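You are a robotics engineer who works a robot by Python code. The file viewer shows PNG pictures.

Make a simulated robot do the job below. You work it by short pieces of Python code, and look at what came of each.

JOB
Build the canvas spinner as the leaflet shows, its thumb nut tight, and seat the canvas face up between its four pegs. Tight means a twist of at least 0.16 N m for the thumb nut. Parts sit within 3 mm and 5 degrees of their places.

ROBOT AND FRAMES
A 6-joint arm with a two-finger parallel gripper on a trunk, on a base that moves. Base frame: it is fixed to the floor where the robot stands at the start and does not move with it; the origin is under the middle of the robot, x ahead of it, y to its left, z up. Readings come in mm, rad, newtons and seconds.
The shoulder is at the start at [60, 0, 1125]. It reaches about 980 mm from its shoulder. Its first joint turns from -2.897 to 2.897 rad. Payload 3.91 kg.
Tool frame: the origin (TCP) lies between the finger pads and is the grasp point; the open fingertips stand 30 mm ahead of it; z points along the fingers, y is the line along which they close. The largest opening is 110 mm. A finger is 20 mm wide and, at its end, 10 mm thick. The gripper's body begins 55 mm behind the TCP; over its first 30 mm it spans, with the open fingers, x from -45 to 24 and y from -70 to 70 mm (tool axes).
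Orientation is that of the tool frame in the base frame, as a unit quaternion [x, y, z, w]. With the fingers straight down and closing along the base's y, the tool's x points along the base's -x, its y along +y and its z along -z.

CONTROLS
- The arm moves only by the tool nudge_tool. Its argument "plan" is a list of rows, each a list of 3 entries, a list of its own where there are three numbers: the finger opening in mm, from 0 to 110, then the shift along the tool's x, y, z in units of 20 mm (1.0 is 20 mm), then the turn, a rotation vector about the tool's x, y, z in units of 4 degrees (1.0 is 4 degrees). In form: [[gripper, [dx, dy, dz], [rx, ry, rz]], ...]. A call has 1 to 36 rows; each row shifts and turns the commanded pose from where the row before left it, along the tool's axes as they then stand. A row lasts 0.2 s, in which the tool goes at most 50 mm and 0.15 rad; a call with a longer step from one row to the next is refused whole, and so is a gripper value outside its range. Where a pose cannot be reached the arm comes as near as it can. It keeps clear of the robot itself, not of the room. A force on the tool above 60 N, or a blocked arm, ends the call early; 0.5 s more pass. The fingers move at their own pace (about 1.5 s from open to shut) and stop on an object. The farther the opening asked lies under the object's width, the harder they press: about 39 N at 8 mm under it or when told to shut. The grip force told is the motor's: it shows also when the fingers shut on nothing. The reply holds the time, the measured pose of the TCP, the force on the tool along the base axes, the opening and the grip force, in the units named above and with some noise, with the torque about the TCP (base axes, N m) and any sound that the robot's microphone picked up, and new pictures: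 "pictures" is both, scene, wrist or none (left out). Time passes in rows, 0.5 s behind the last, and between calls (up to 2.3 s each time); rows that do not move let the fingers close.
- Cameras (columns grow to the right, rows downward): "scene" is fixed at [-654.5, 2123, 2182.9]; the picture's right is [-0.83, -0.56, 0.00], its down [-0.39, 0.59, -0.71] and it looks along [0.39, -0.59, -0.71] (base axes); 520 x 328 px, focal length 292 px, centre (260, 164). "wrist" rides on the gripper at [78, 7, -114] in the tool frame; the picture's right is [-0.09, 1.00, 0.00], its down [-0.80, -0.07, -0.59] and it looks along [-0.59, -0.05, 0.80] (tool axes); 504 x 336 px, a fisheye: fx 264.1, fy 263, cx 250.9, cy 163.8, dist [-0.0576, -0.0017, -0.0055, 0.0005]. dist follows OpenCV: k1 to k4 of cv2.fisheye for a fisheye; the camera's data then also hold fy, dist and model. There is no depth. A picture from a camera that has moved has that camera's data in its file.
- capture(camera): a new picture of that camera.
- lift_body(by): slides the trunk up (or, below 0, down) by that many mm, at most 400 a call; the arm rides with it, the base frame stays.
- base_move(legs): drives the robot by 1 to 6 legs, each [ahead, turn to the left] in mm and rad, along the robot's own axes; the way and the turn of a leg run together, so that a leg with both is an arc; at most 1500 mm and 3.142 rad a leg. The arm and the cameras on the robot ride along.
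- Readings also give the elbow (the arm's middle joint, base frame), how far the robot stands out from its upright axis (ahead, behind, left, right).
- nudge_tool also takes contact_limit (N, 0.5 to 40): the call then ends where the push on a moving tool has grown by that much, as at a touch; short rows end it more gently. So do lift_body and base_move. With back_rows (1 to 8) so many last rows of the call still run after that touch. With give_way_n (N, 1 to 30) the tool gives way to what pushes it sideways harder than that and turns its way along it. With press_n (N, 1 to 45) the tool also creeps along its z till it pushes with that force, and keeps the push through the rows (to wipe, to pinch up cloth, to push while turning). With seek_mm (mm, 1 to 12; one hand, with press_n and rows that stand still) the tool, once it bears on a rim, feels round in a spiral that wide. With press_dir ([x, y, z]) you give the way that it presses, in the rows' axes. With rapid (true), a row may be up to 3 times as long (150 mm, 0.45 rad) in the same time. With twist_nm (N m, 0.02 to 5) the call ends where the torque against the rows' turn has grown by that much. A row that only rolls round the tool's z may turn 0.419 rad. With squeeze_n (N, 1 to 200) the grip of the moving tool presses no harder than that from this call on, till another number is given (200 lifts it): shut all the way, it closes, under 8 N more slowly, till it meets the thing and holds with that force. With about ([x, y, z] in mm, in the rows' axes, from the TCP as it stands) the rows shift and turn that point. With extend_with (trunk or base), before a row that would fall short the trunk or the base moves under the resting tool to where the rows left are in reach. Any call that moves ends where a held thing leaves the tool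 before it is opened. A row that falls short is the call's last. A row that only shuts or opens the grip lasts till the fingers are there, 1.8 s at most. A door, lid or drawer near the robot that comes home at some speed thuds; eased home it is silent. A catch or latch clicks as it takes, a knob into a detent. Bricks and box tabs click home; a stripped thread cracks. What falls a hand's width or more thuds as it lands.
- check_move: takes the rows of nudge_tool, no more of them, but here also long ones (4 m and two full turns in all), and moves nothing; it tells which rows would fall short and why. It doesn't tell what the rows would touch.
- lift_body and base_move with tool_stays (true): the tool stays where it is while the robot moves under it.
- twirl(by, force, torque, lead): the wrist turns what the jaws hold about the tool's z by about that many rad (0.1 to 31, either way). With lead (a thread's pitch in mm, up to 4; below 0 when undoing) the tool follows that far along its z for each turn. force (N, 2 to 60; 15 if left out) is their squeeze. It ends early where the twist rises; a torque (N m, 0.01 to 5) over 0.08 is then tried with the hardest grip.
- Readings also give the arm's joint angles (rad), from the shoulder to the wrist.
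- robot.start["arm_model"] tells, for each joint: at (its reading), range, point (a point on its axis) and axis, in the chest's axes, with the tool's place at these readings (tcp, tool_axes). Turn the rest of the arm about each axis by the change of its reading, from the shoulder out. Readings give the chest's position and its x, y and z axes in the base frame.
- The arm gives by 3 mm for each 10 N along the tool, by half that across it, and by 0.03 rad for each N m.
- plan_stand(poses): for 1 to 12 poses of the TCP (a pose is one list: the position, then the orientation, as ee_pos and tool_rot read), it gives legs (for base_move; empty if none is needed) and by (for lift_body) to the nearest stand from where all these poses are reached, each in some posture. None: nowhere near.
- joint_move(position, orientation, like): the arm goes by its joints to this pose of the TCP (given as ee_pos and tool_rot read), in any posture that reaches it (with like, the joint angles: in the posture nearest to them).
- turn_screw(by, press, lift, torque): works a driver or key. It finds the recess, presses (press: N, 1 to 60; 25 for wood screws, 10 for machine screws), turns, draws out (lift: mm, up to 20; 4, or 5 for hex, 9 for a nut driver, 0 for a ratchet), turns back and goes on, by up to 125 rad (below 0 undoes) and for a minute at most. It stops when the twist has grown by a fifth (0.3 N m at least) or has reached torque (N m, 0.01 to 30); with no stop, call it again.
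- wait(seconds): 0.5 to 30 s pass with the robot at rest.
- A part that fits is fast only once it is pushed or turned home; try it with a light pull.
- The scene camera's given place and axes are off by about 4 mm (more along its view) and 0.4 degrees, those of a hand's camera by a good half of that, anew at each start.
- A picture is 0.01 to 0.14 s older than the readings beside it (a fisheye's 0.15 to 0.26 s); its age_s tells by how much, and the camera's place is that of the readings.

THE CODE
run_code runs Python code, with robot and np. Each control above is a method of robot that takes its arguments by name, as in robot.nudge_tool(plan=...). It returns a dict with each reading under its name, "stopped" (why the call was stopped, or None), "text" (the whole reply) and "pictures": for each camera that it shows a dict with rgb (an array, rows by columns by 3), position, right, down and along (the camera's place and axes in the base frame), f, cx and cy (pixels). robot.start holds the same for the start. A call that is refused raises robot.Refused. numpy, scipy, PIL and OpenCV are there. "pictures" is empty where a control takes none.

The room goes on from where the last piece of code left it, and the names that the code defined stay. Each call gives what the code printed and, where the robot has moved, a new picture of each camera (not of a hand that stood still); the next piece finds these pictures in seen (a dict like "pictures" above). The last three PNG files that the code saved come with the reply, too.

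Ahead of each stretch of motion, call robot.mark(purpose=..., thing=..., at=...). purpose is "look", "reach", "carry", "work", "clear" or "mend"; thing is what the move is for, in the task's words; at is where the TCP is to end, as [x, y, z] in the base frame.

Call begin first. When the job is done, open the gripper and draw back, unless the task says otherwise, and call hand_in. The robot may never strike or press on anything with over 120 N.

Request:
begin()

```text
The code runs in /workdir/runs/start0.
t: 0.0
ee_pos: [444.3, -207.5, 1189.8]
tool_rot: [0.0, 1.0, 0.0, 0.0]
contact_force: [0.3, -0.6, 0.2]
wrist_torque: [0.01, 0.01, 0.02]
width: 110.3
grasp_force: 0.1
joint angles: [0.496, 0.122, 0.0, 1.887, 0.0, 1.133, -0.496]
elbow: [133.3, -41.3, 1516.4]
trunk travel left (down, up): [-550.0, 60.0]
robot x, y, heading: [-0.6, 1.2, 0.005]
stands out: [499.0, 260.0, 263.0, 278.0]
chest position: [0.1, -1.1, 1124.7]
chest axes: [[1.0, 0.0001, -0.0001], [-0.0001, 1.0, 0.0], [0.0001, 0.0, 1.0]]
at 0 s; pictures: scene, wrist
```

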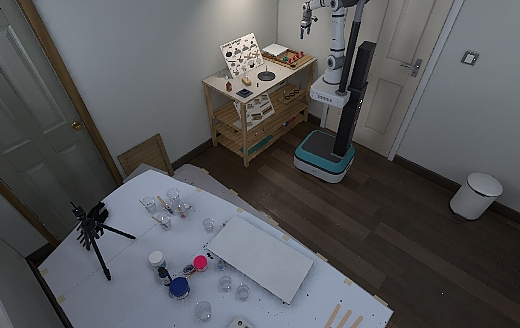

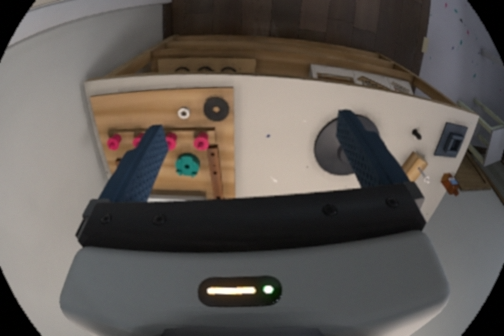

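```python
import numpy as np, cv2, json
from PIL import Image
s=robot.start
for k,v in s.items():
    if k not in('pictures','text'): print(k,v)
for c,p in s['pictures'].items():
    print(c,{k:v for k,v in p.items() if k!='rgb'})
sc=s['pictures']['scene']['rgb']; wr=s['pictures']['wrist']['rgb']
Image.fromarray(sc[10:130,190:350]).resize((1280,960),Image.BICUBIC).save('a.png')
Image.fromarray(wr).resize((1512,1008),Image.BICUBIC).save('b.png')
```

```text
stopped None
t 0.0
ee_pos [444.3, -207.5, 1189.8]
tool_rot [0.0, 1.0, 0.0, 0.0]
contact_force [0.3, -0.6, 0.2]
wrist_torque [0.01, 0.01, 0.02]
width 110.3
grasp_force 0.1
joint angles [0.496, 0.122, 0.0, 1.887, 0.0, 1.133, -0.496]
elbow [133.3, -41.3, 1516.4]
trunk travel left (down, up) [-550.0, 60.0]
robot x, y, heading [-0.6, 1.2, 0.005]
stands out [499.0, 260.0, 263.0, 278.0]
chest position [0.1, -1.1, 1124.7]
chest axes [[1.0, 0.0001, -0.0001], [-0.0001, 1.0, 0.0], [0.0001, 0.0, 1.0]]
arm_model {'at': [0.4962, 0.12305, 0.0, 1.88583, -0.00052, 1.13289, -0.4962], 'range': [[-2.86234, 2.86234], [-1.46608, 2.05949], [0.0, 0.0], [0.03491, 2.56563], [-2.86234, 2.86234], [-2.00713, 2.00713], [-3.00197, 3.00197]], 'point': [[59.9, 0.0, -159.8], [59.9, 0.0, 0.2], [72.9, -7.0, 119.3], [136.0, -41.2, 392.5], [244.4, -99.9, 376.5], [444.8, -208.4, 269.8], [444.8, -208.4, 199.8]], 'axis': [[0.0001, 0.0, -1.0], [0.476, 0.8794, 0.0], [0.0, 0.0, 0.0], [0.476, 0.8794, 0.0], [0.7964, -0.4311, -0.4241], [0.4759, 0.8795, -0.0004], [-0.0003, -0.0003, -1.0]], 'slides': [False, False, False, False, False, False, False], 'tcp': [444.7, -208.4, 64.8], 'tool_axes': [[-1.0, -0.0003, 0.0003], [-0.0003, 1.0, -0.0003], [-0.0003, -0.0003, -1.0]]}
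scene {'position': array([-654.5, 2123. , 2182.9]), 'right': array([-0.8315, -0.5556,  0.    ]), 'down': array([-0.3935,  0.5889, -0.7059]), 'along': array([ 0.3922, -0.5869, -0.7083]), 'f': 291.8, 'cx': 260.0, 'cy': 164.0, 'age_s': 0.043}
wrist {'position': array([ 368.8, -200.7, 1304. ]), 'right': array([ 8.760e-02,  9.962e-01, -5.000e-04]), 'down': array([ 0.8015, -0.0702,  0.5939]), 'along': array([ 0.5915, -0.0525, -0.8046]), 'f': 264.1, 'cx': 250.9, 'cy': 163.8, 'fy': 263.0, 'dist': array([-0.0576, -0.0017, -0.0055,  0.0005]), 'model': 'fisheye', 'age_s': 0.206}
at 0 s; pictures: a.png, b.png
```

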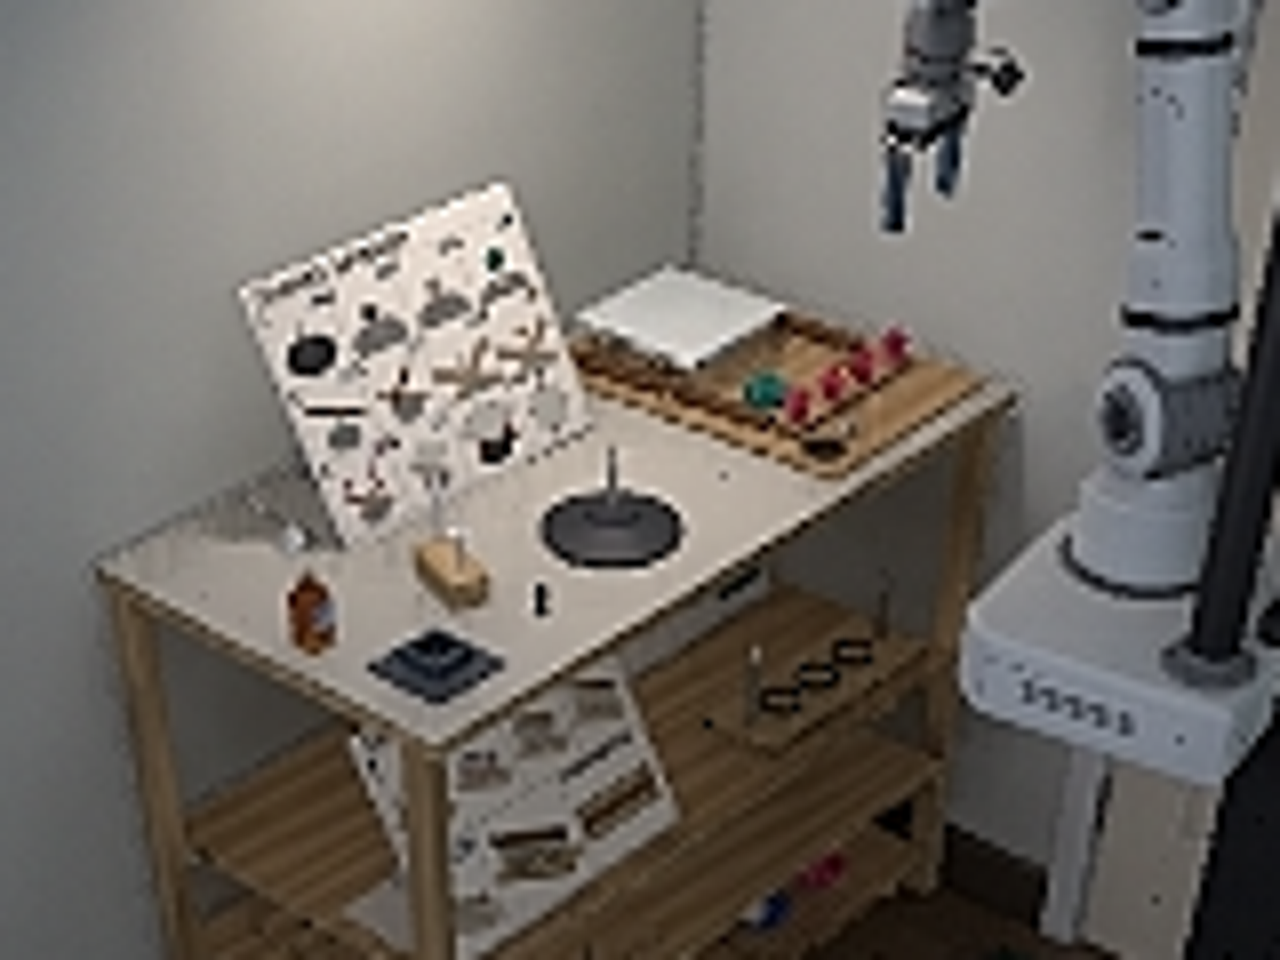

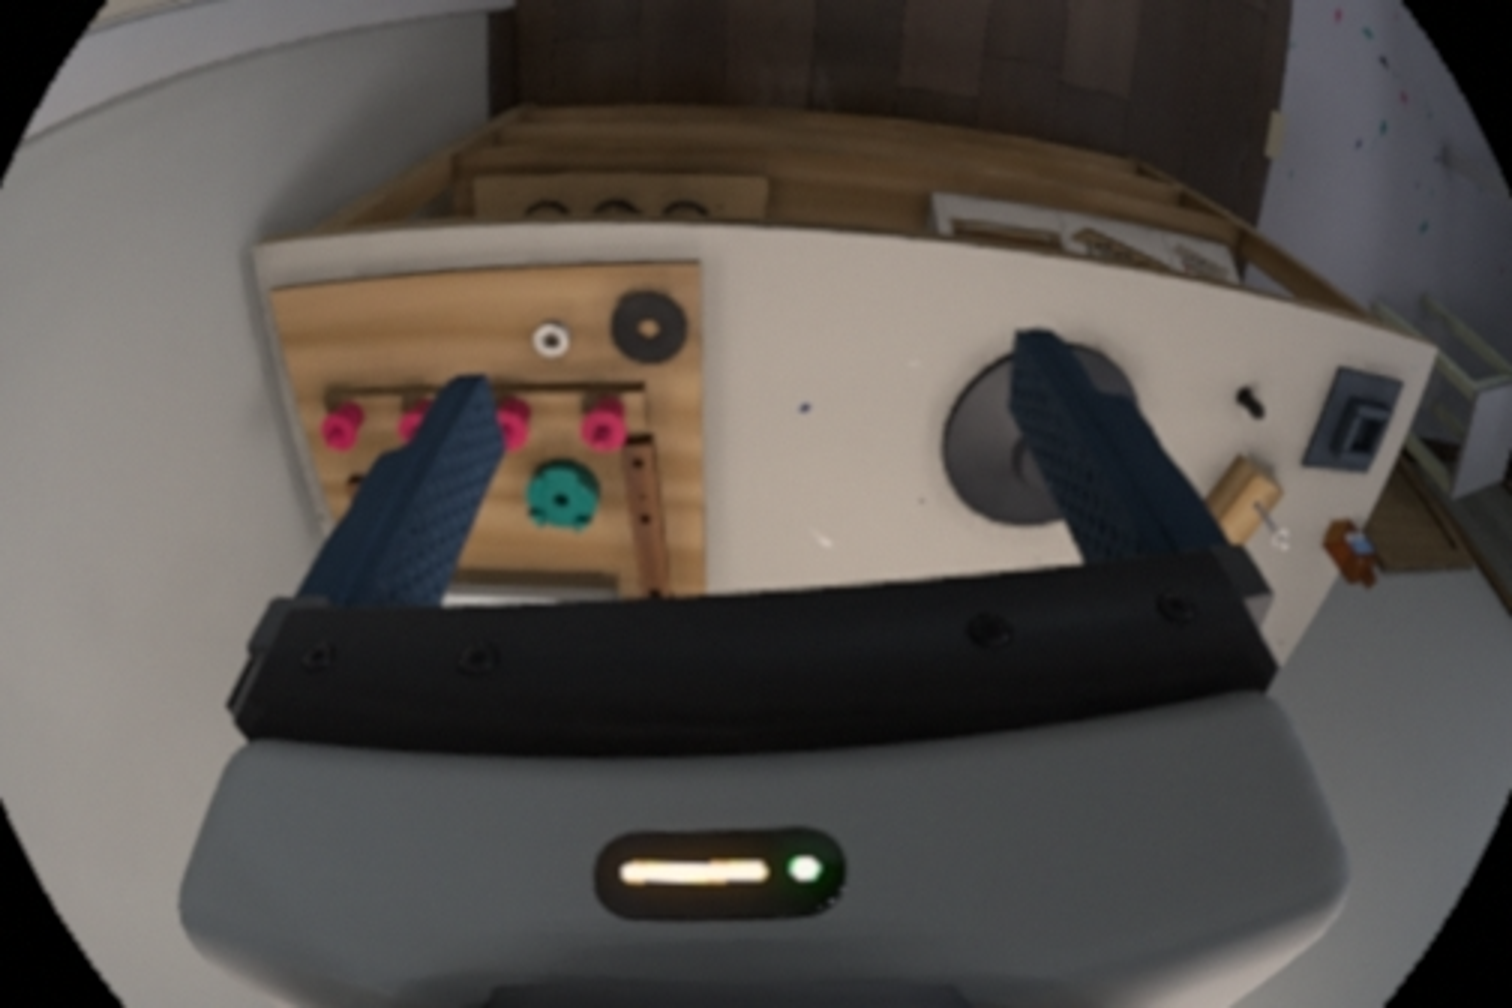

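```python
from scipy.spatial.transform import Rotation as Rot, Slerp
np.set_printoptions(precision=1,suppress=True,linewidth=150)
def camR(p): 
    M=np.stack([p['right'],p['down'],p['along']],1).astype(float)
    U,S,Vt=np.linalg.svd(M); return U@Vt
def ray(p,uv):
    uv=np.array(uv,float).reshape(-1,2)
    if p.get('model')=='fisheye':
        x=(uv[:,0]-p['cx'])/p['f']; y=(uv[:,1]-p['cy'])/p['fy']
        td=np.hypot(x,y); th=td.copy(); k=p['dist']
        for i in range(20):
            t2=th*th; f=th*(1+k[0]*t2+k[1]*t2**2+k[2]*t2**3+k[3]*t2**4)-td
            df=1+3*k[0]*t2+5*k[1]*t2**2+7*k[2]*t2**3+9*k[3]*t2**4
            th-=f/df
        sc_=np.sin(th)/np.maximum(td,1e-9)
        d=np.stack([x*sc_,y*sc_,np.cos(th)],1)
    else:
        d=np.stack([(uv[:,0]-p['cx'])/p['f'],(uv[:,1]-p['cy'])/p['f'],np.ones(len(uv))],1)
        d/=np.linalg.norm(d,axis=1,keepdims=True)
    return d@camR(p).T
def proj(p,X):
    X=np.array(X,float); sh=X.shape[:-1]; X=X.reshape(-1,3)
    c=(X-p['position'])@camR(p)
    if p.get('model')=='fisheye':
        r=np.hypot(c[:,0],c[:,1]); th=np.arctan2(r,c[:,2]); k=p['dist']; t2=th*th
        td=th*(1+k[0]*t2+k[1]*t2**2+k[2]*t2**3+k[3]*t2**4)
        s_=td/np.maximum(r,1e-9)
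        uv=np.stack([p['cx']+p['f']*c[:,0]*s_,p['cy']+p['fy']*c[:,1]*s_],1)
    else:
        uv=np.stack([p['cx']+p['f']*c[:,0]/c[:,2],p['cy']+p['f']*c[:,1]/c[:,2]],1)
    return uv.reshape(*sh,2)
def onz(p,uv,z):
    d=ray(p,uv); t=(z-p['position'][2])/d[:,2]
    return np.squeeze(p['position']+d*t[:,None])
def tri(obs):
    A=np.zeros((3,3));b=np.zeros(3)
    for p,uv in obs:
        d=ray(p,uv)[0]; M=np.eye(3)-np.outer(d,d); A+=M; b+=M@p['position']
    X=np.linalg.solve(A,b)
    return X,[float(np.round(np.linalg.norm(proj(p,X)-np.array(uv)),2)) for p,uv in obs]
S0=s['pictures']['scene']; W0=s['pictures']['wrist']
def a2s(x,y): return (190+(x+.5)/8-.5,10+(y+.5)/8-.5)
def b2w(x,y): return ((x+.5)/3-.5,(y+.5)/3-.5)
for n,a,b in [('cornerR',(1015,395),(252,246)),('cornerL',(435,745),(1437,348)),('dot',(724,474),(804,407)),('nut',(765,385),(562,496)),('peg1',(797,400),(602,430)),('peg4',(897,338),(339,432)),('disc',(825,443),(649,327)),('screw',(541,588),(1257,411)),('board',(838,478),(698,262))]:
    print(n,*tri([(S0,a2s(*a)),(W0,b2w(*b))]))
ims=[robot.capture(camera='scene')['pictures']['scene']['rgb'].astype(float) for i in range(12)]
av=np.mean(ims,0)
Image.fromarray(np.clip(av[25:95,212:312]*1.1,0,255).astype(np.uint8)).resize((1400,980),Image.LANCZOS).save('a.png')
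Image.fromarray(np.clip(av*1.5,0,255).astype(np.uint8)).resize((1560,984),Image.LANCZOS).save('b.png')
```

```text
cornerR [ 460.4 -579.4  827.9] [0.25, 0.98]
cornerL [618.8 455.8 808.5] [0.41, 1.15]
dot [ 652.6 -189.5  828.5] [0.45, 2.07]
nut [ 698.4 -368.1  856.5] [0.79, 3.56]
peg1 [ 629.9 -321.2  876.2] [0.45, 2.26]
peg4 [ 593.1 -501.6  898.3] [0.1, 0.49]
disc [ 568.5 -283.2  854.2] [0.3, 1.54]
screw [668.6 180.5 843.4] [0.67, 2.44]
board [ 532.7 -250.1  834.3] [0.06, 0.28]
at 0 s; pictures: a.png, b.png
```

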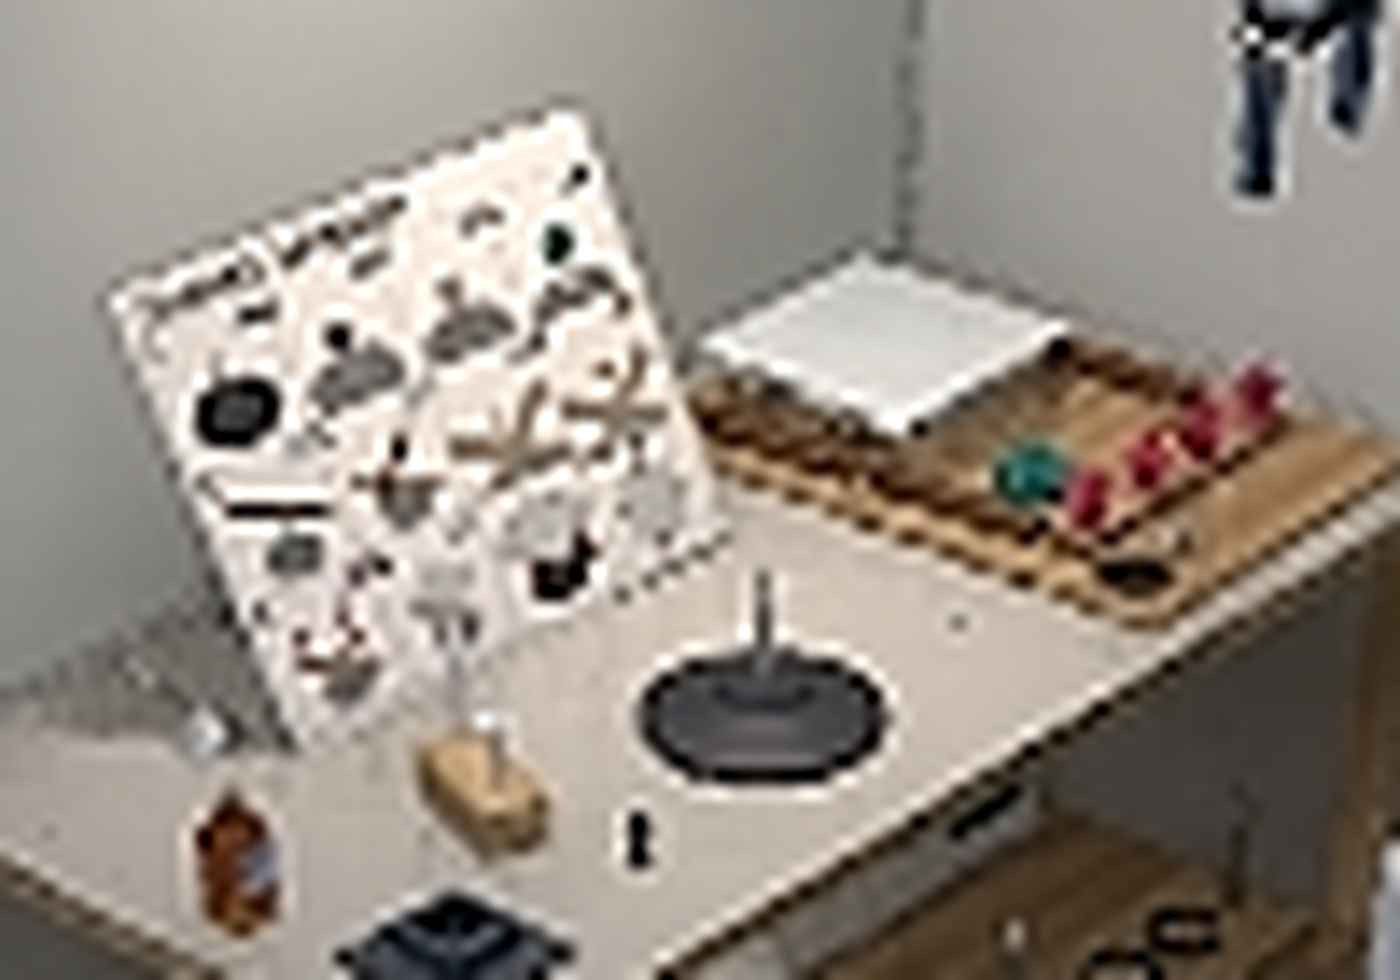

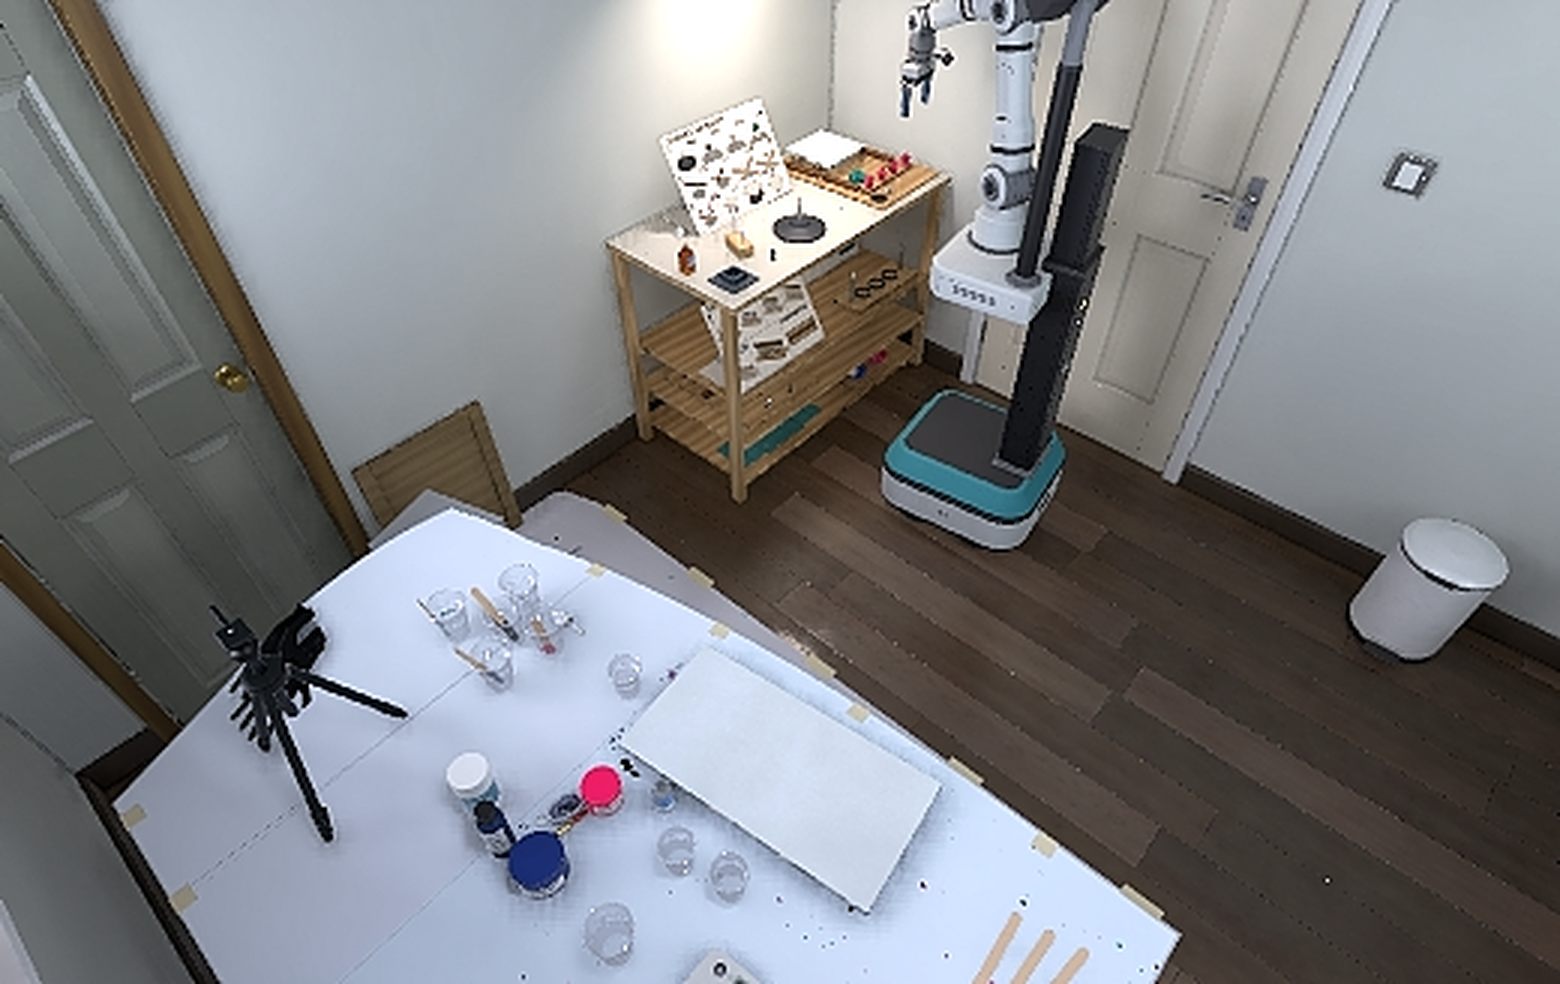

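```python
for n,a in [('BL',(340,548)),('BR',(597,430)),('base',(612,533)),('backL',(100,570)),('frontL',(435,745)),('frontR',(1015,395))]:
    print(n,onz(S0,a2s(*a),820))
print(onz(W0,b2w(1035,435),830))
BL=onz(S0,a2s(340,548),820);BR=onz(S0,a2s(597,430),820)
u=(BR-BL)/np.linalg.norm(BR-BL)
for P,a in [(BL,(238,290)),(BR,(500,182))]:
    d=ray(S0,a2s(*a))[0]; t=((P-S0['position'])@u)/(d@u); print(S0['position']+t*d)
for a in [(580,318),(672,266),(785,307),(692,365)]:
    print(onz(S0,a2s(*a),860))
```

```text
BL [946.2 196.9 820. ]
BR [ 858.9 -217.6  820. ]
base [701.5  -9.  820. ]
backL [1145.   390.6  820. ]
frontL [612.7 467.8 820. ]
frontR [ 465.1 -597.2  820. ]
[682.5 -18.9 830. ]
[1091.7  166.3 1078. ]
[1025.8 -252.8 1077.5]
[1006.6 -401.9  860. ]
[ 993.  -609.1  860. ]
[ 799.3 -581.1  860. ]
[ 811.4 -365.2  860. ]
at 0 s; pictures: none, as the robot has not moved
```

```python
from scipy.interpolate import PchipInterpolator, CubicSpline
RD=Rot.from_quat([0,1,0,0])
def ori(yaw=0,tilt=0):
    # yaw about base z (deg), tilt: fingers lean toward the tool's -x (forward) (deg)
    return Rot.from_euler('z',yaw,degrees=True)*Rot.from_euler('y',-tilt,degrees=True)*RD
last=s
def cur(): return np.array(last['ee_pos'],float),Rot.from_quat(last['tool_rot'])
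def show(r):
    print({k:r.get(k) for k in ['stopped','t','ee_pos','tool_rot','contact_force','wrist_torque','width','grasp_force','joint angles']})
    for l in r['text'].split('\n'):
        if not any(l.startswith(k) for k in ['t:','ee_pos','tool_rot','contact_force','wrist_torque','width','grasp_force','joint angles','elbow','trunk travel','robot x','stands out','chest']): print('  >',l)
def path(wps,p0=None,R0=None,g0=None,vmax=40,wmax=0.12,ease=True):
    # wps: list of (pos,Rot,grip)
    if p0 is None: p0,R0=cur()
    if g0 is None: g0=G[0]
    P=[np.array(p0,float)]+[np.array(w[0],float) for w in wps]; Rs=[R0]+[w[1] for w in wps]; gs=[g0]+[w[2] for w in wps]
    seg=[max(np.linalg.norm(P[i+1]-P[i])/vmax,(Rs[i].inv()*Rs[i+1]).magnitude()/wmax,0.05) for i in range(len(wps))]
    T=np.r_[0,np.cumsum(seg)]
    fp=PchipInterpolator(T,np.array(P)) if len(P)>2 else (lambda t:P[0]+np.outer(t/T[-1],P[1]-P[0]))
    sl=Slerp(T,Rot.concatenate(Rs))
    n=max(1,int(np.ceil(T[-1]+(2 if ease and T[-1]>1 else 0))))
    while True:
        w=np.ones(n)
        if ease and n>=4: w[0]=w[-1]=0.35; w[1]=w[-2]=0.75
        t=np.clip(np.cumsum(w)/w.sum()*T[-1],0,T[-1])
        pp=np.vstack([P[0],fp(t)]); rr=Rot.concatenate([R0]+[sl(x) for x in t])
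        rows=[];ok=True
        for i in range(n):
            d=rr[i].inv().apply(pp[i+1]-pp[i]); rv=(rr[i].inv()*rr[i+1]).as_rotvec()
            if np.linalg.norm(d)>min(49,vmax*1.2) or np.linalg.norm(rv)>min(0.148,wmax*1.2): ok=False
            k=min(np.searchsorted(T,t[i]-1e-9),len(gs)-1)
            rows.append([float(gs[max(k,1)]),[float(x) for x in d/20],[float(x) for x in np.degrees(rv)/4]])
        if ok: return rows
        n+=1
G=[110.]
LOG=[]
def nudge(rows,**kw):
    global last
    r=robot.nudge_tool(plan=rows,**kw); last=r; G[0]=rows[-1][0]; LOG.append(r); show(r); return r
def still(g,n=1): return [[float(g),[0,0,0],[0,0,0]] for i in range(n)]
def go(wps,hold=0,vmax=40,wmax=0.12,ease=True,**kw):
    rows=path(wps,vmax=vmax,wmax=wmax,ease=ease)+still(wps[-1][2],hold)
    return nudge(rows,**kw)
CP=RD.inv().apply(W0['position']-np.array(s['ee_pos'])); CR=RD.inv().as_matrix()@camR(W0)
print(CP,CR.round(4).tolist())
def vcam(p,R):
    M=R.as_matrix()@CR; d={k:v for k,v in W0.items() if k!='rgb'}
    d.update(position=np.array(p)+R.apply(CP),right=M[:,0],down=M[:,1],along=M[:,2]); return d
LF=np.array([[946,197,820],[859,-218,820],[1015,-250,1078],[1102,165,1078]])
for p,R in [((800,0,1090),ori(-8,38)),((830,0,1078),ori(-8,40)),((760,0,1100),ori(-8,40)),((650,-90,1130),ori(-8,15))]:
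    print(proj(vcam(p,R),LF).round(0).tolist())
    print(robot.check_move(plan=path([(p,R,110)]))['text'])
```

```text
[  75.5    6.8 -114.2] [[-0.0876, -0.8015, -0.5915], [0.9962, -0.0702, -0.0525], [0.0005, -0.5939, 0.8046]]
[[382.0, 7.0], [112.0, 17.0], [128.0, 202.0], [384.0, 188.0]]
every row is in reach
[[388.0, -7.0], [98.0, 7.0], [117.0, 202.0], [390.0, 187.0]]
every row is in reach
[[377.0, 13.0], [124.0, 22.0], [142.0, 194.0], [377.0, 180.0]]
every row is in reach
[[400.0, 113.0], [208.0, 112.0], [212.0, 266.0], [408.0, 247.0]]
every row is in reach
at 0 s; pictures: scene, wrist
```

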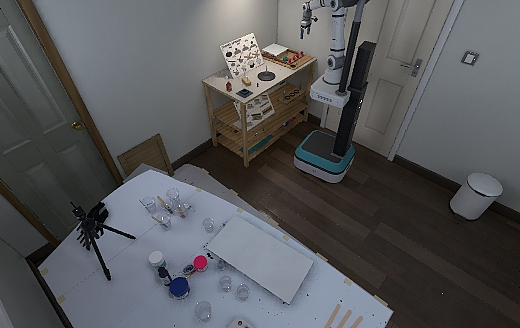

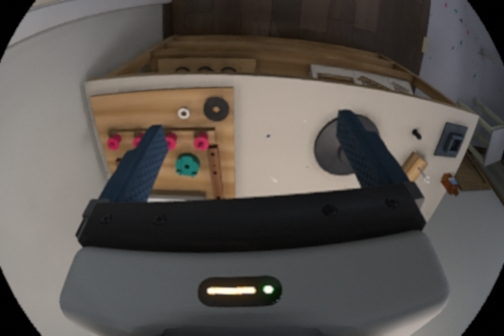

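```python
robot.mark(purpose='look',thing='leaflet',at=[810,0,1085])
r=go([((660,-150,1120),ori(-8,10),110)],hold=0,pictures='wrist')
def cap(n=4,cam='wrist'):
    rs=[robot.capture(camera=cam) for i in range(n)]
    ps=[q['pictures'][cam] for q in rs]
    p=dict(ps[-1]); p['rgb']=np.mean([q['rgb'] for q in ps],0)
    for k in ['position','right','down','along']: p[k]=np.mean([q[k] for q in ps],0)
    p['all']=ps; p['r']=rs
    return p
def sv(p,name,box=None,k=3,rot=False,gain=1.0):
    im=p['rgb'] if box is None else p['rgb'][box[1]:box[3],box[0]:box[2]]
    im=cv2.resize(im.astype(np.float32),None,fx=k,fy=k,interpolation=cv2.INTER_CUBIC)*gain
    if rot: im=im[::-1,::-1]
    Image.fromarray(np.clip(im,0,255).astype(np.uint8)).save(name)
W1=cap(); sv(W1,'a.png',gain=1.2)
print(W1['r'][0].keys()); print([q['position'] for q in W1['all']], r['pictures']['wrist']['position'])
print(W1['r'][0]['text'])
print(ori(-8,10).as_quat().round(4).tolist())
```

```text
{'stopped': None, 't': 2.2, 'ee_pos': [661.6, -149.1, 1118.6], 'tool_rot': [0.067, 0.994, -0.006, 0.085], 'contact_force': [-0.3, -0.3, 0.2], 'wrist_torque': [0.03, -0.02, 0.0], 'width': 110.3, 'grasp_force': 0.0, 'joint angles': [0.248, 0.538, 0.0, 1.489, 0.021, 0.948, -0.12]}
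  > joints allow a turn about the tool's z of: [3.142, -2.793]
dict_keys(['stopped', 'text', 'taken', 'pictures'])
[array([ 570.2, -128.9, 1219.5]), array([ 570.2, -128.9, 1219.5]), array([ 570.2, -128.9, 1219.5]), array([ 570.2, -128.9, 1219.5])] [ 570.2 -128.9 1219.5]
taken
[0.0695, 0.9938, -0.0061, 0.0869]
at 2 s; pictures: scene, wrist, a.png
```

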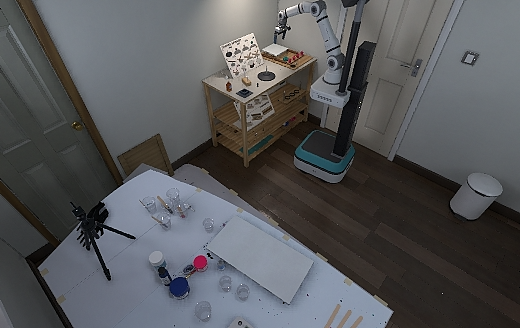

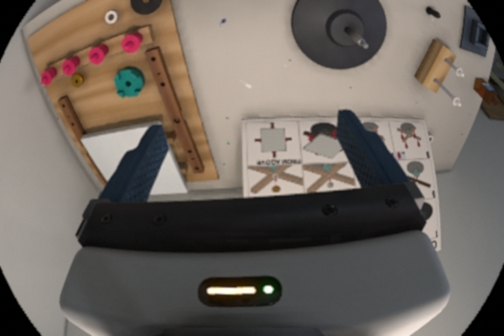

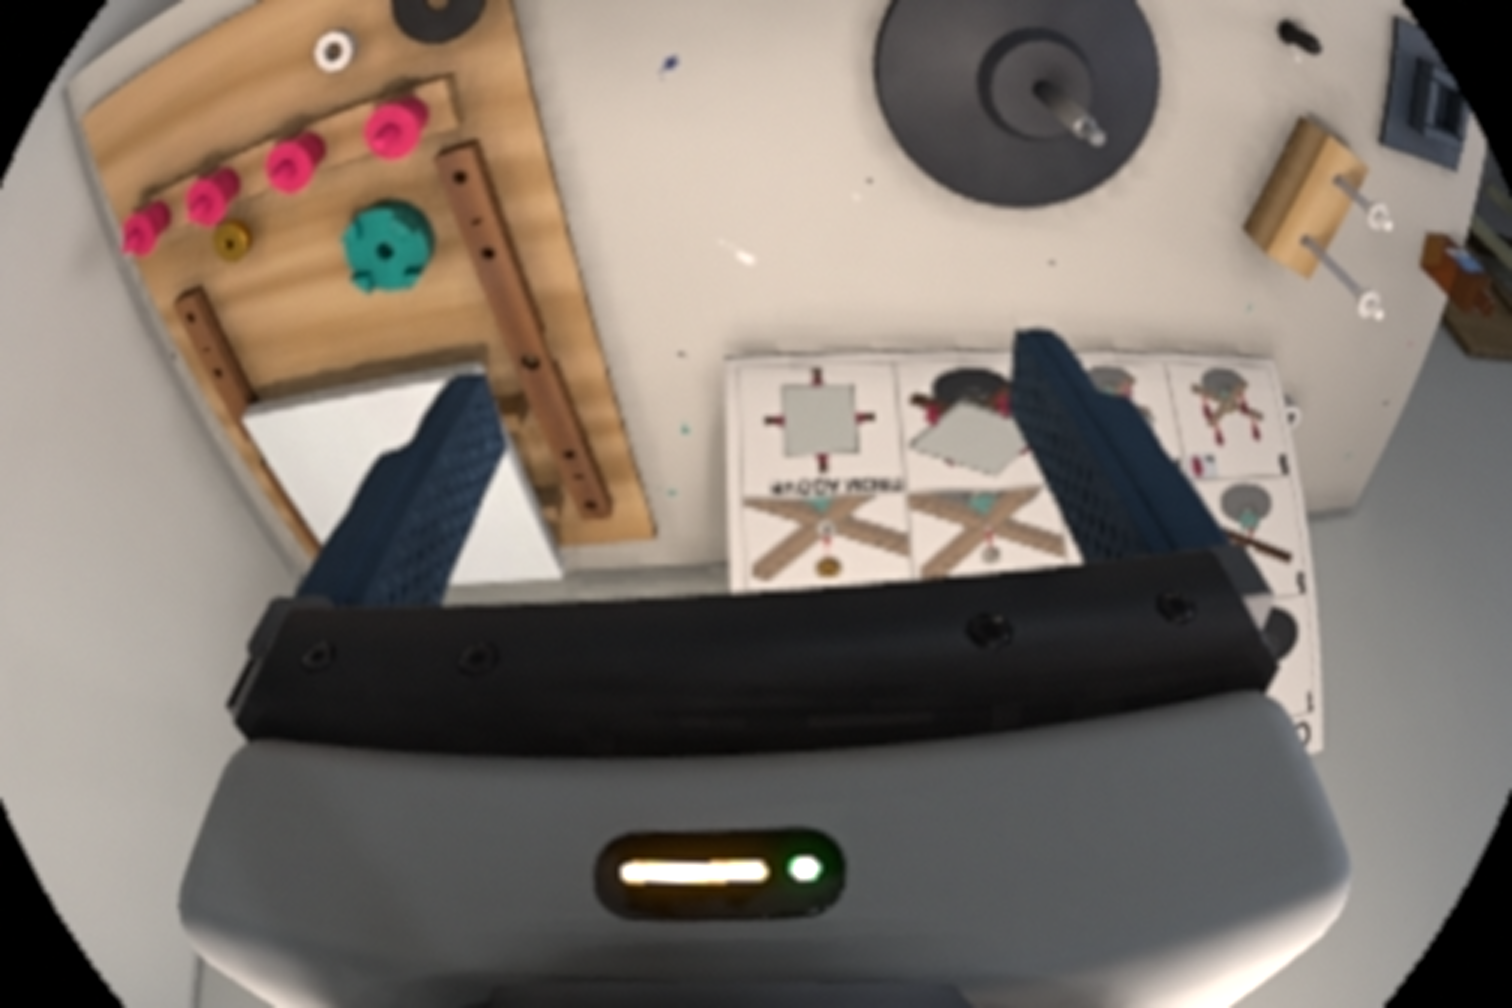

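```python
BR,e=tri([(S0,a2s(597,430)),(W1,b2w(727,355))]);print(BR,e)
BL,e=tri([(S0,a2s(340,548)),(W1,b2w(1272,358))]);print(BL,e)
TL,e=tri([(S0,a2s(238,290)),(W1,b2w(1322,750))]);print(TL,e)
print(tri([(W0,b2w(804,407)),(W1,b2w(670,63))]))
print(tri([(W0,b2w(551,339)),(W1,b2w(333,51))]))
print(tri([(W0,b2w(562,499)),(W1,b2w(385,251))]))
print(tri([(W0,b2w(638,463)),(W1,b2w(460,177))]))
print(tri([(W0,b2w(645,518)),(W1,b2w(488,253))]))
LF=np.array([BL,BR,BR+TL-BL,TL])
for p,R in [((830,0,1078),ori(-10,42)),((840,-10,1075),ori(-10,44))]:
    print(proj(vcam(p,R),LF).round(0).tolist())
```

```text
[ 847.8 -202.8  828. ] [0.17, 0.87]
[937.8 199.9 817.4] [0.83, 3.26]
[1082.6  174.8 1075.9] [0.83, 3.03]
(array([ 665. , -190. ,  799.3]), [0.11, 0.16])
(array([ 582.6, -361.3,  818. ]), [0.45, 0.57])
(array([ 713.6, -380.3,  827.2]), [0.39, 0.51])
(array([ 686.2, -314.9,  826.4]), [0.33, 0.44])
(array([ 737.7, -318.3,  826.5]), [0.29, 0.39])
[[393.0, -19.0], [100.0, -0.0], [124.0, 202.0], [404.0, 177.0]]
[[402.0, -26.0], [99.0, -10.0], [125.0, 199.0], [412.0, 172.0]]
at 2 s; pictures: none, as the robot has not moved
```

```python
r=go([((815,0,1075),ori(-10,42),110)],pictures='wrist')
W2=cap(8); sv(W2,'a.png',box=(90,0,430,205),k=5,rot=True,gain=1.1)
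```

```text
{'stopped': None, 't': 4.3, 'ee_pos': [816.9, -2.2, 1077.9], 'tool_rot': [0.082, 0.929, -0.032, 0.358], 'contact_force': [0.9, -0.3, -0.2], 'wrist_torque': [0.02, 0.04, 0.02], 'width': 110.3, 'grasp_force': 0.0, 'joint angles': [-0.037, 0.719, 0.0, 1.435, -0.504, 0.3, 0.646]}
  > joints allow a turn about the tool's z of: [2.269, -3.665]
at 4 s; pictures: scene, wrist, a.png
```

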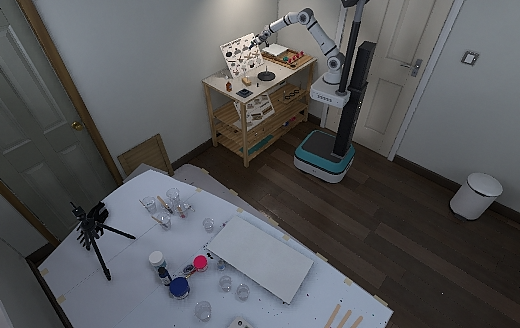

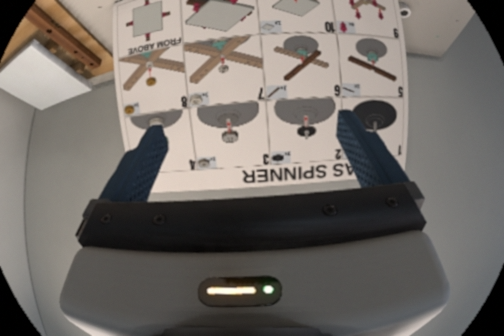

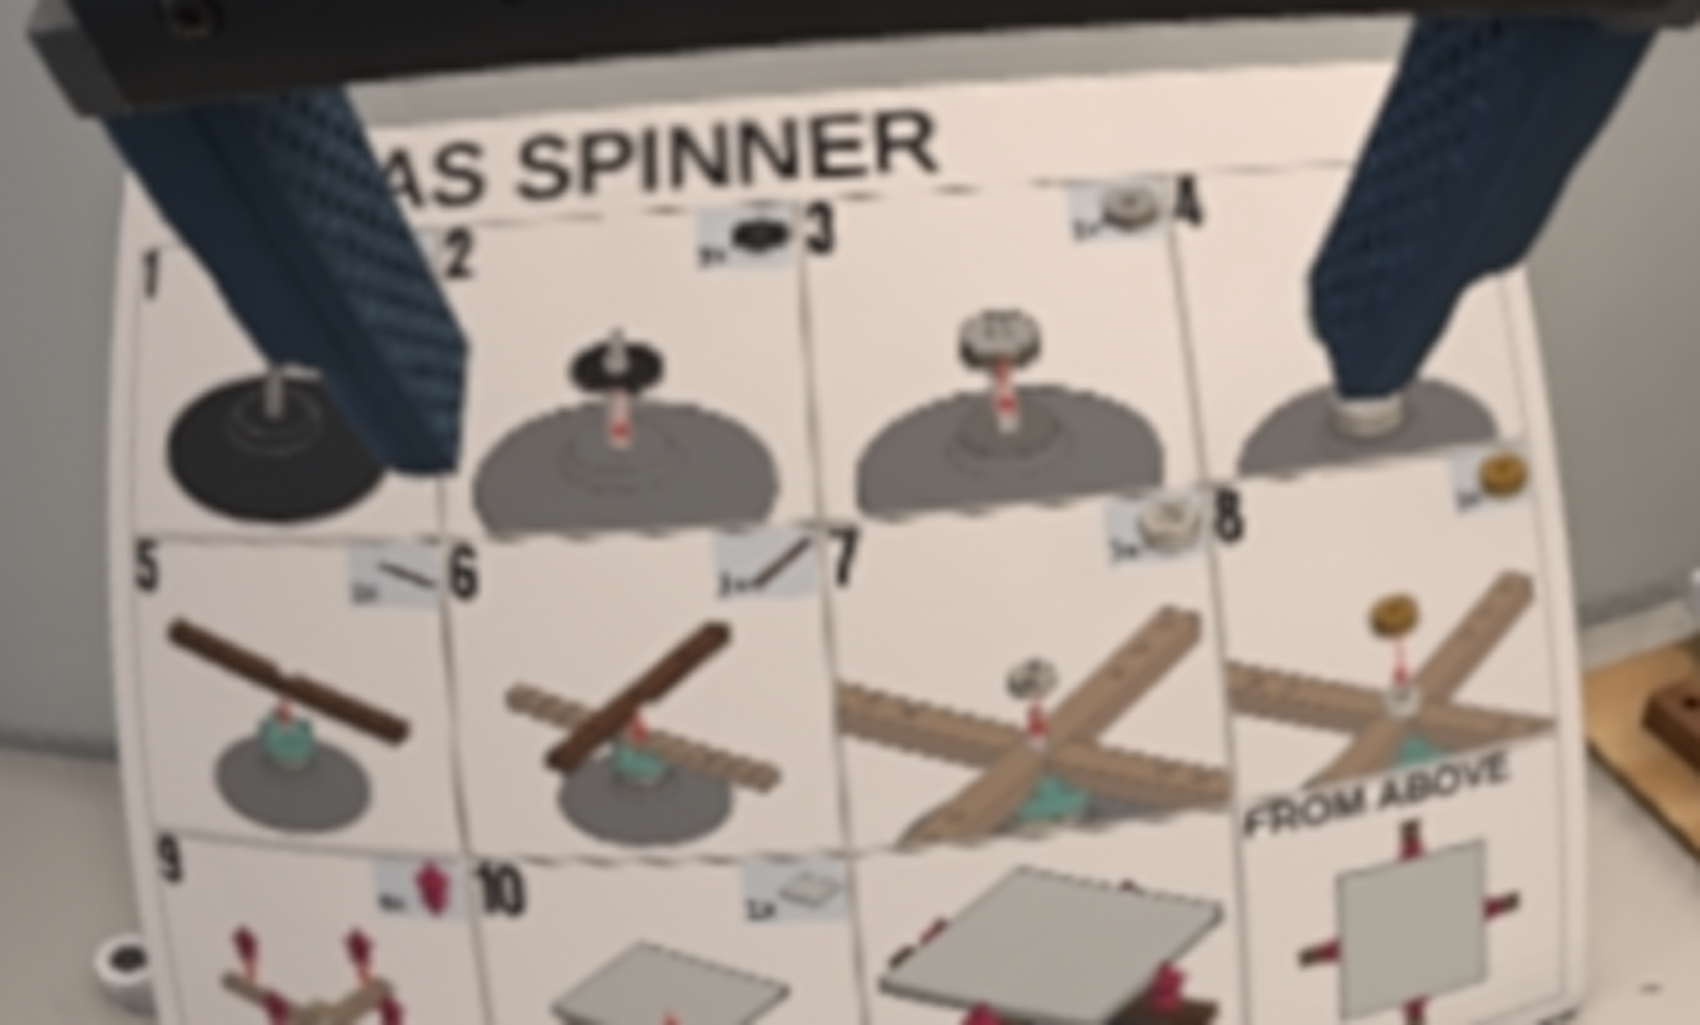

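```python
def sharp(im,s_=1.0,it=15):
    im=im.astype(np.float32)+1; e=im.copy()
    for i in range(it):
        e*=cv2.GaussianBlur(im/cv2.GaussianBlur(e,(0,0),s_),(0,0),s_)
    return e
def sv(p,name,box=None,k=3,rot=False,gain=1.0,sh=0,gam=1.0):
    im=p['rgb'].astype(np.float32)
    if sh: im=sharp(im,sh)
    if box is not None: im=im[box[1]:box[3],box[0]:box[2]]
    im=cv2.resize(im,None,fx=k,fy=k,interpolation=cv2.INTER_CUBIC)*gain
    im=255*(np.clip(im,0,255)/255)**gam
    if rot: im=im[::-1,::-1]
    Image.fromarray(np.clip(im,0,255).astype(np.uint8)).save(name)
sv(W2,'a.png',box=(255,0,425,175),k=7,rot=True,gain=1.1,sh=0.9)
sv(W2,'b.png',box=(0,0,270,175),k=6,rot=True,gain=1.1,sh=0.9)
sv(W1,'c.png',box=(235,105,445,205),k=8,rot=True,gain=1.1,sh=0.9)
```

```text
at 4 s; pictures: a.png, b.png, c.png
```

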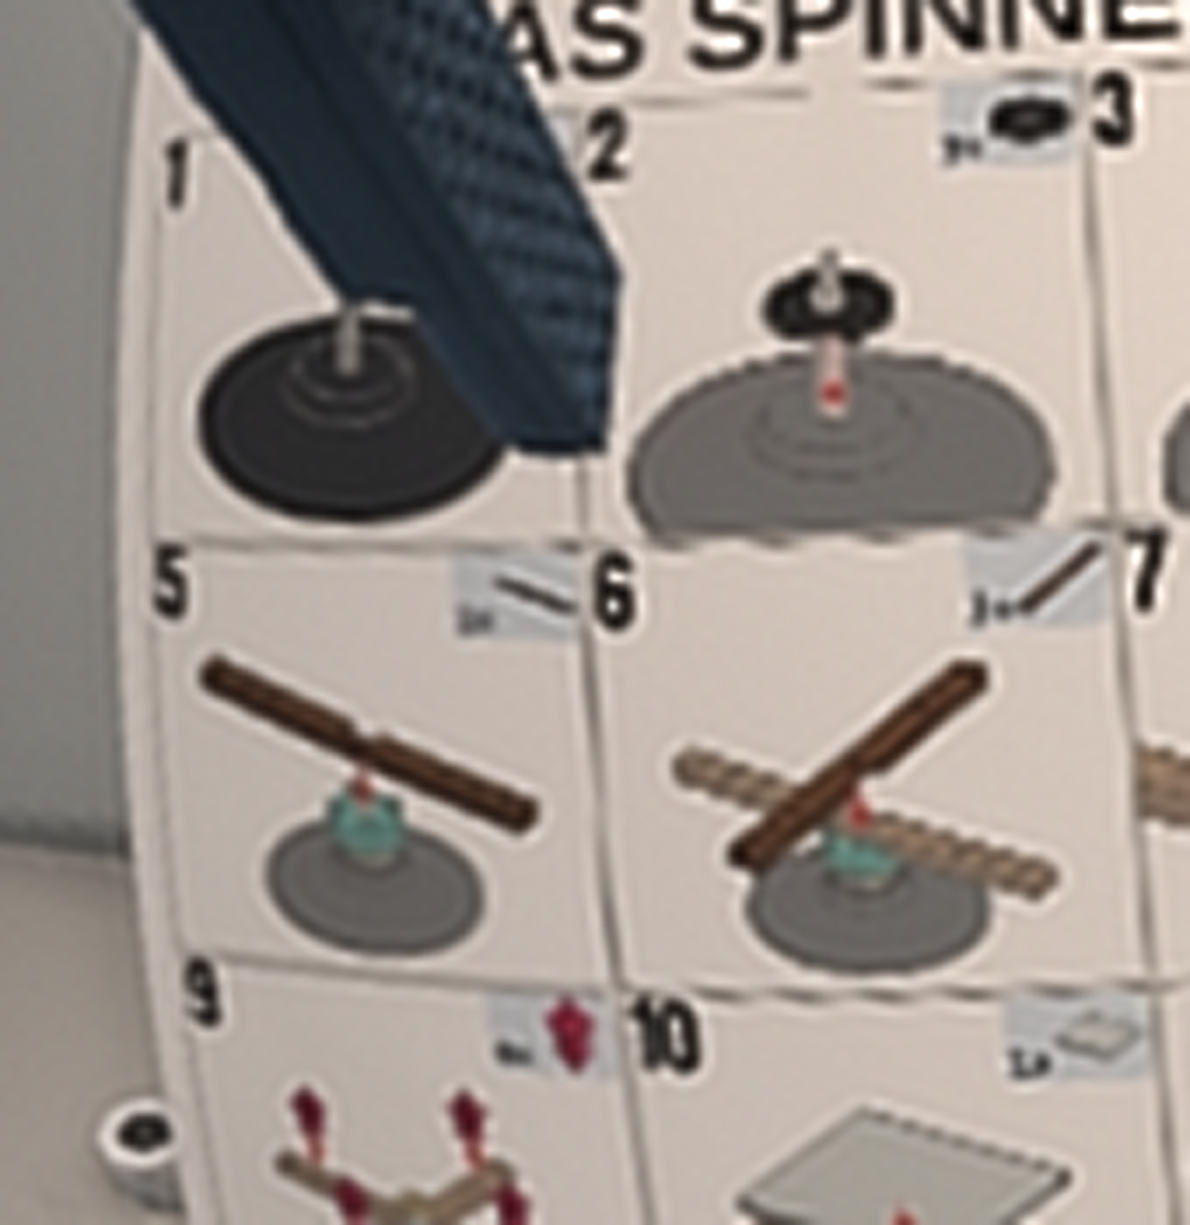

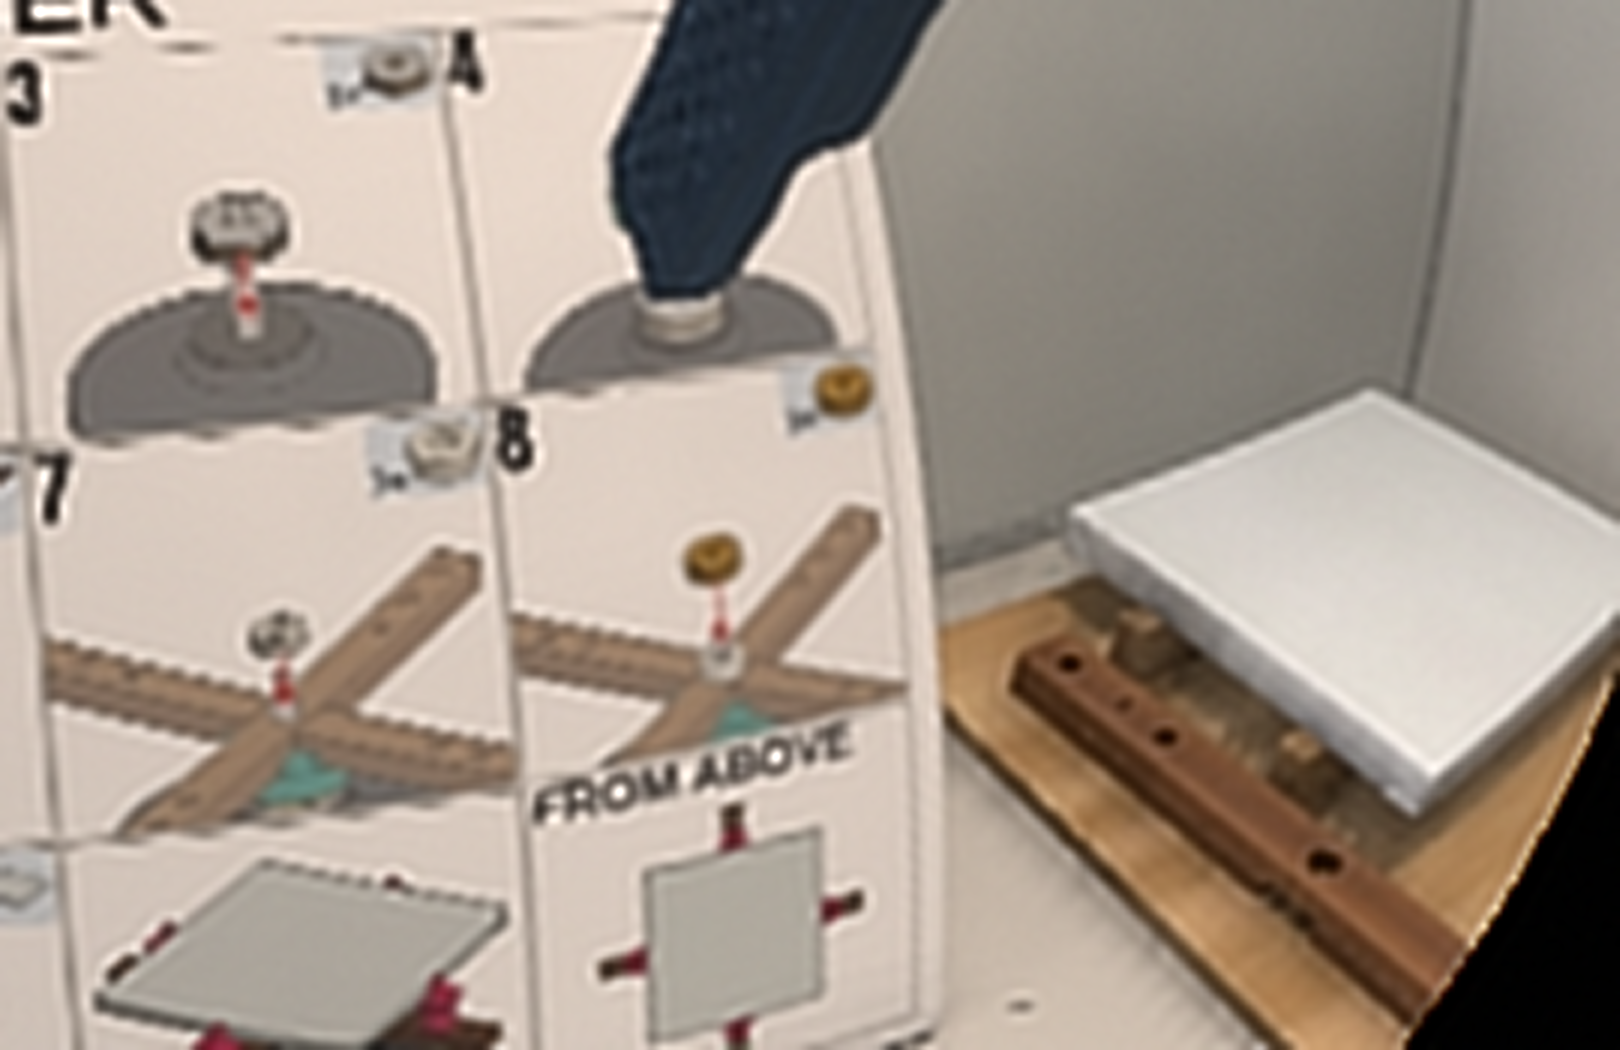

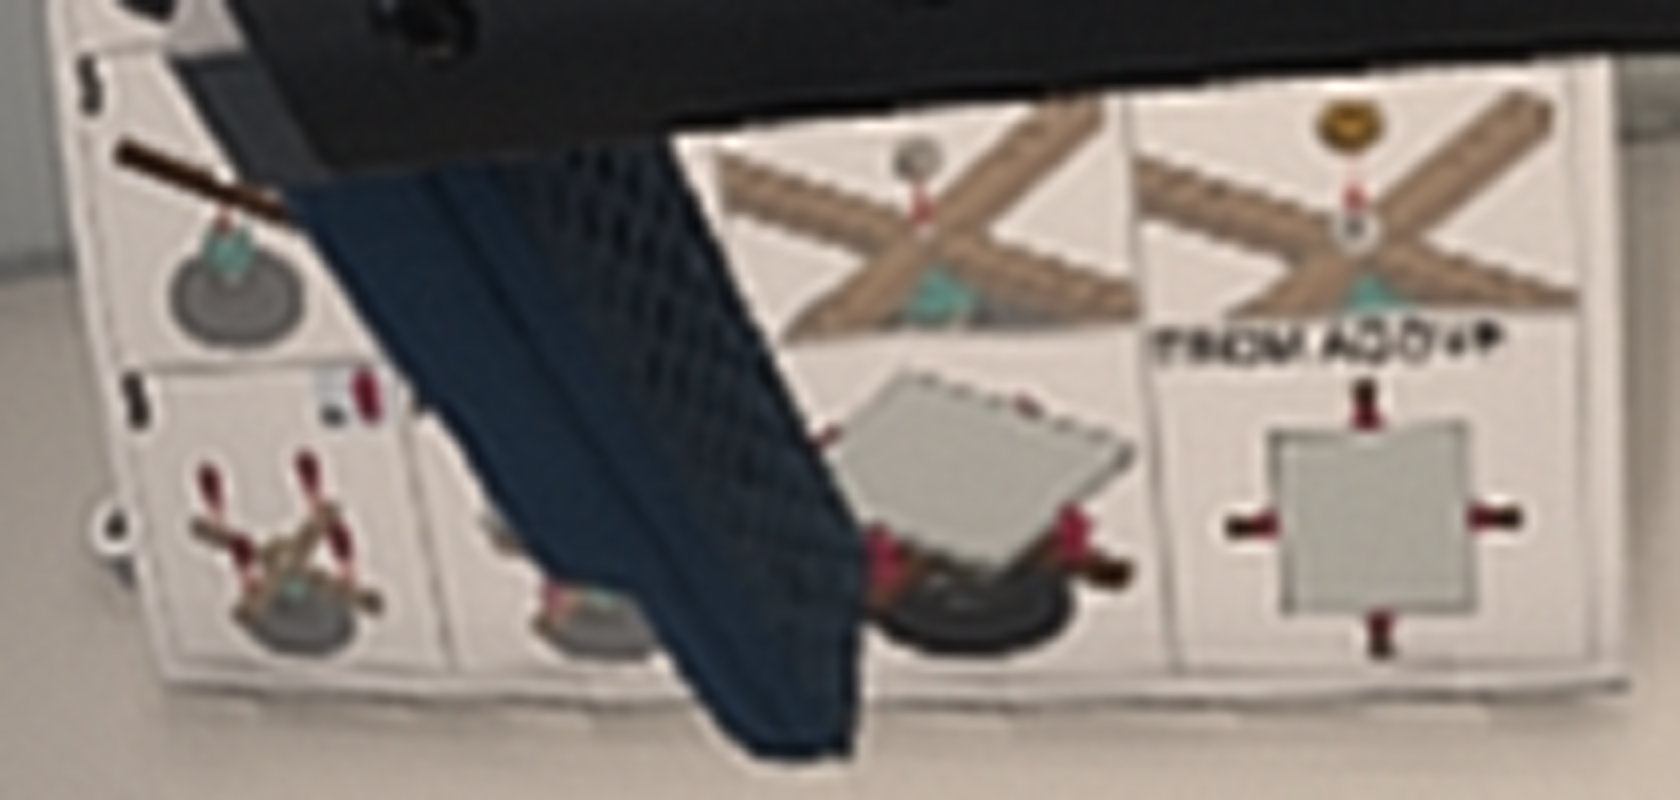

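```python
S1=cap(16,'scene')
sv(S1,'a.png',box=(225,55,325,160),k=11,gain=1.3,gam=0.7)
sv(W1,'b.png',box=(10,0,230,205),k=6,rot=True,gain=1.2,sh=0.9)
sv(W0,'c.png',box=(75,20,490,205),k=4,rot=True,gain=1.3,sh=0.8,gam=0.8)
```

```text
at 4 s; pictures: a.png, b.png, c.png
```

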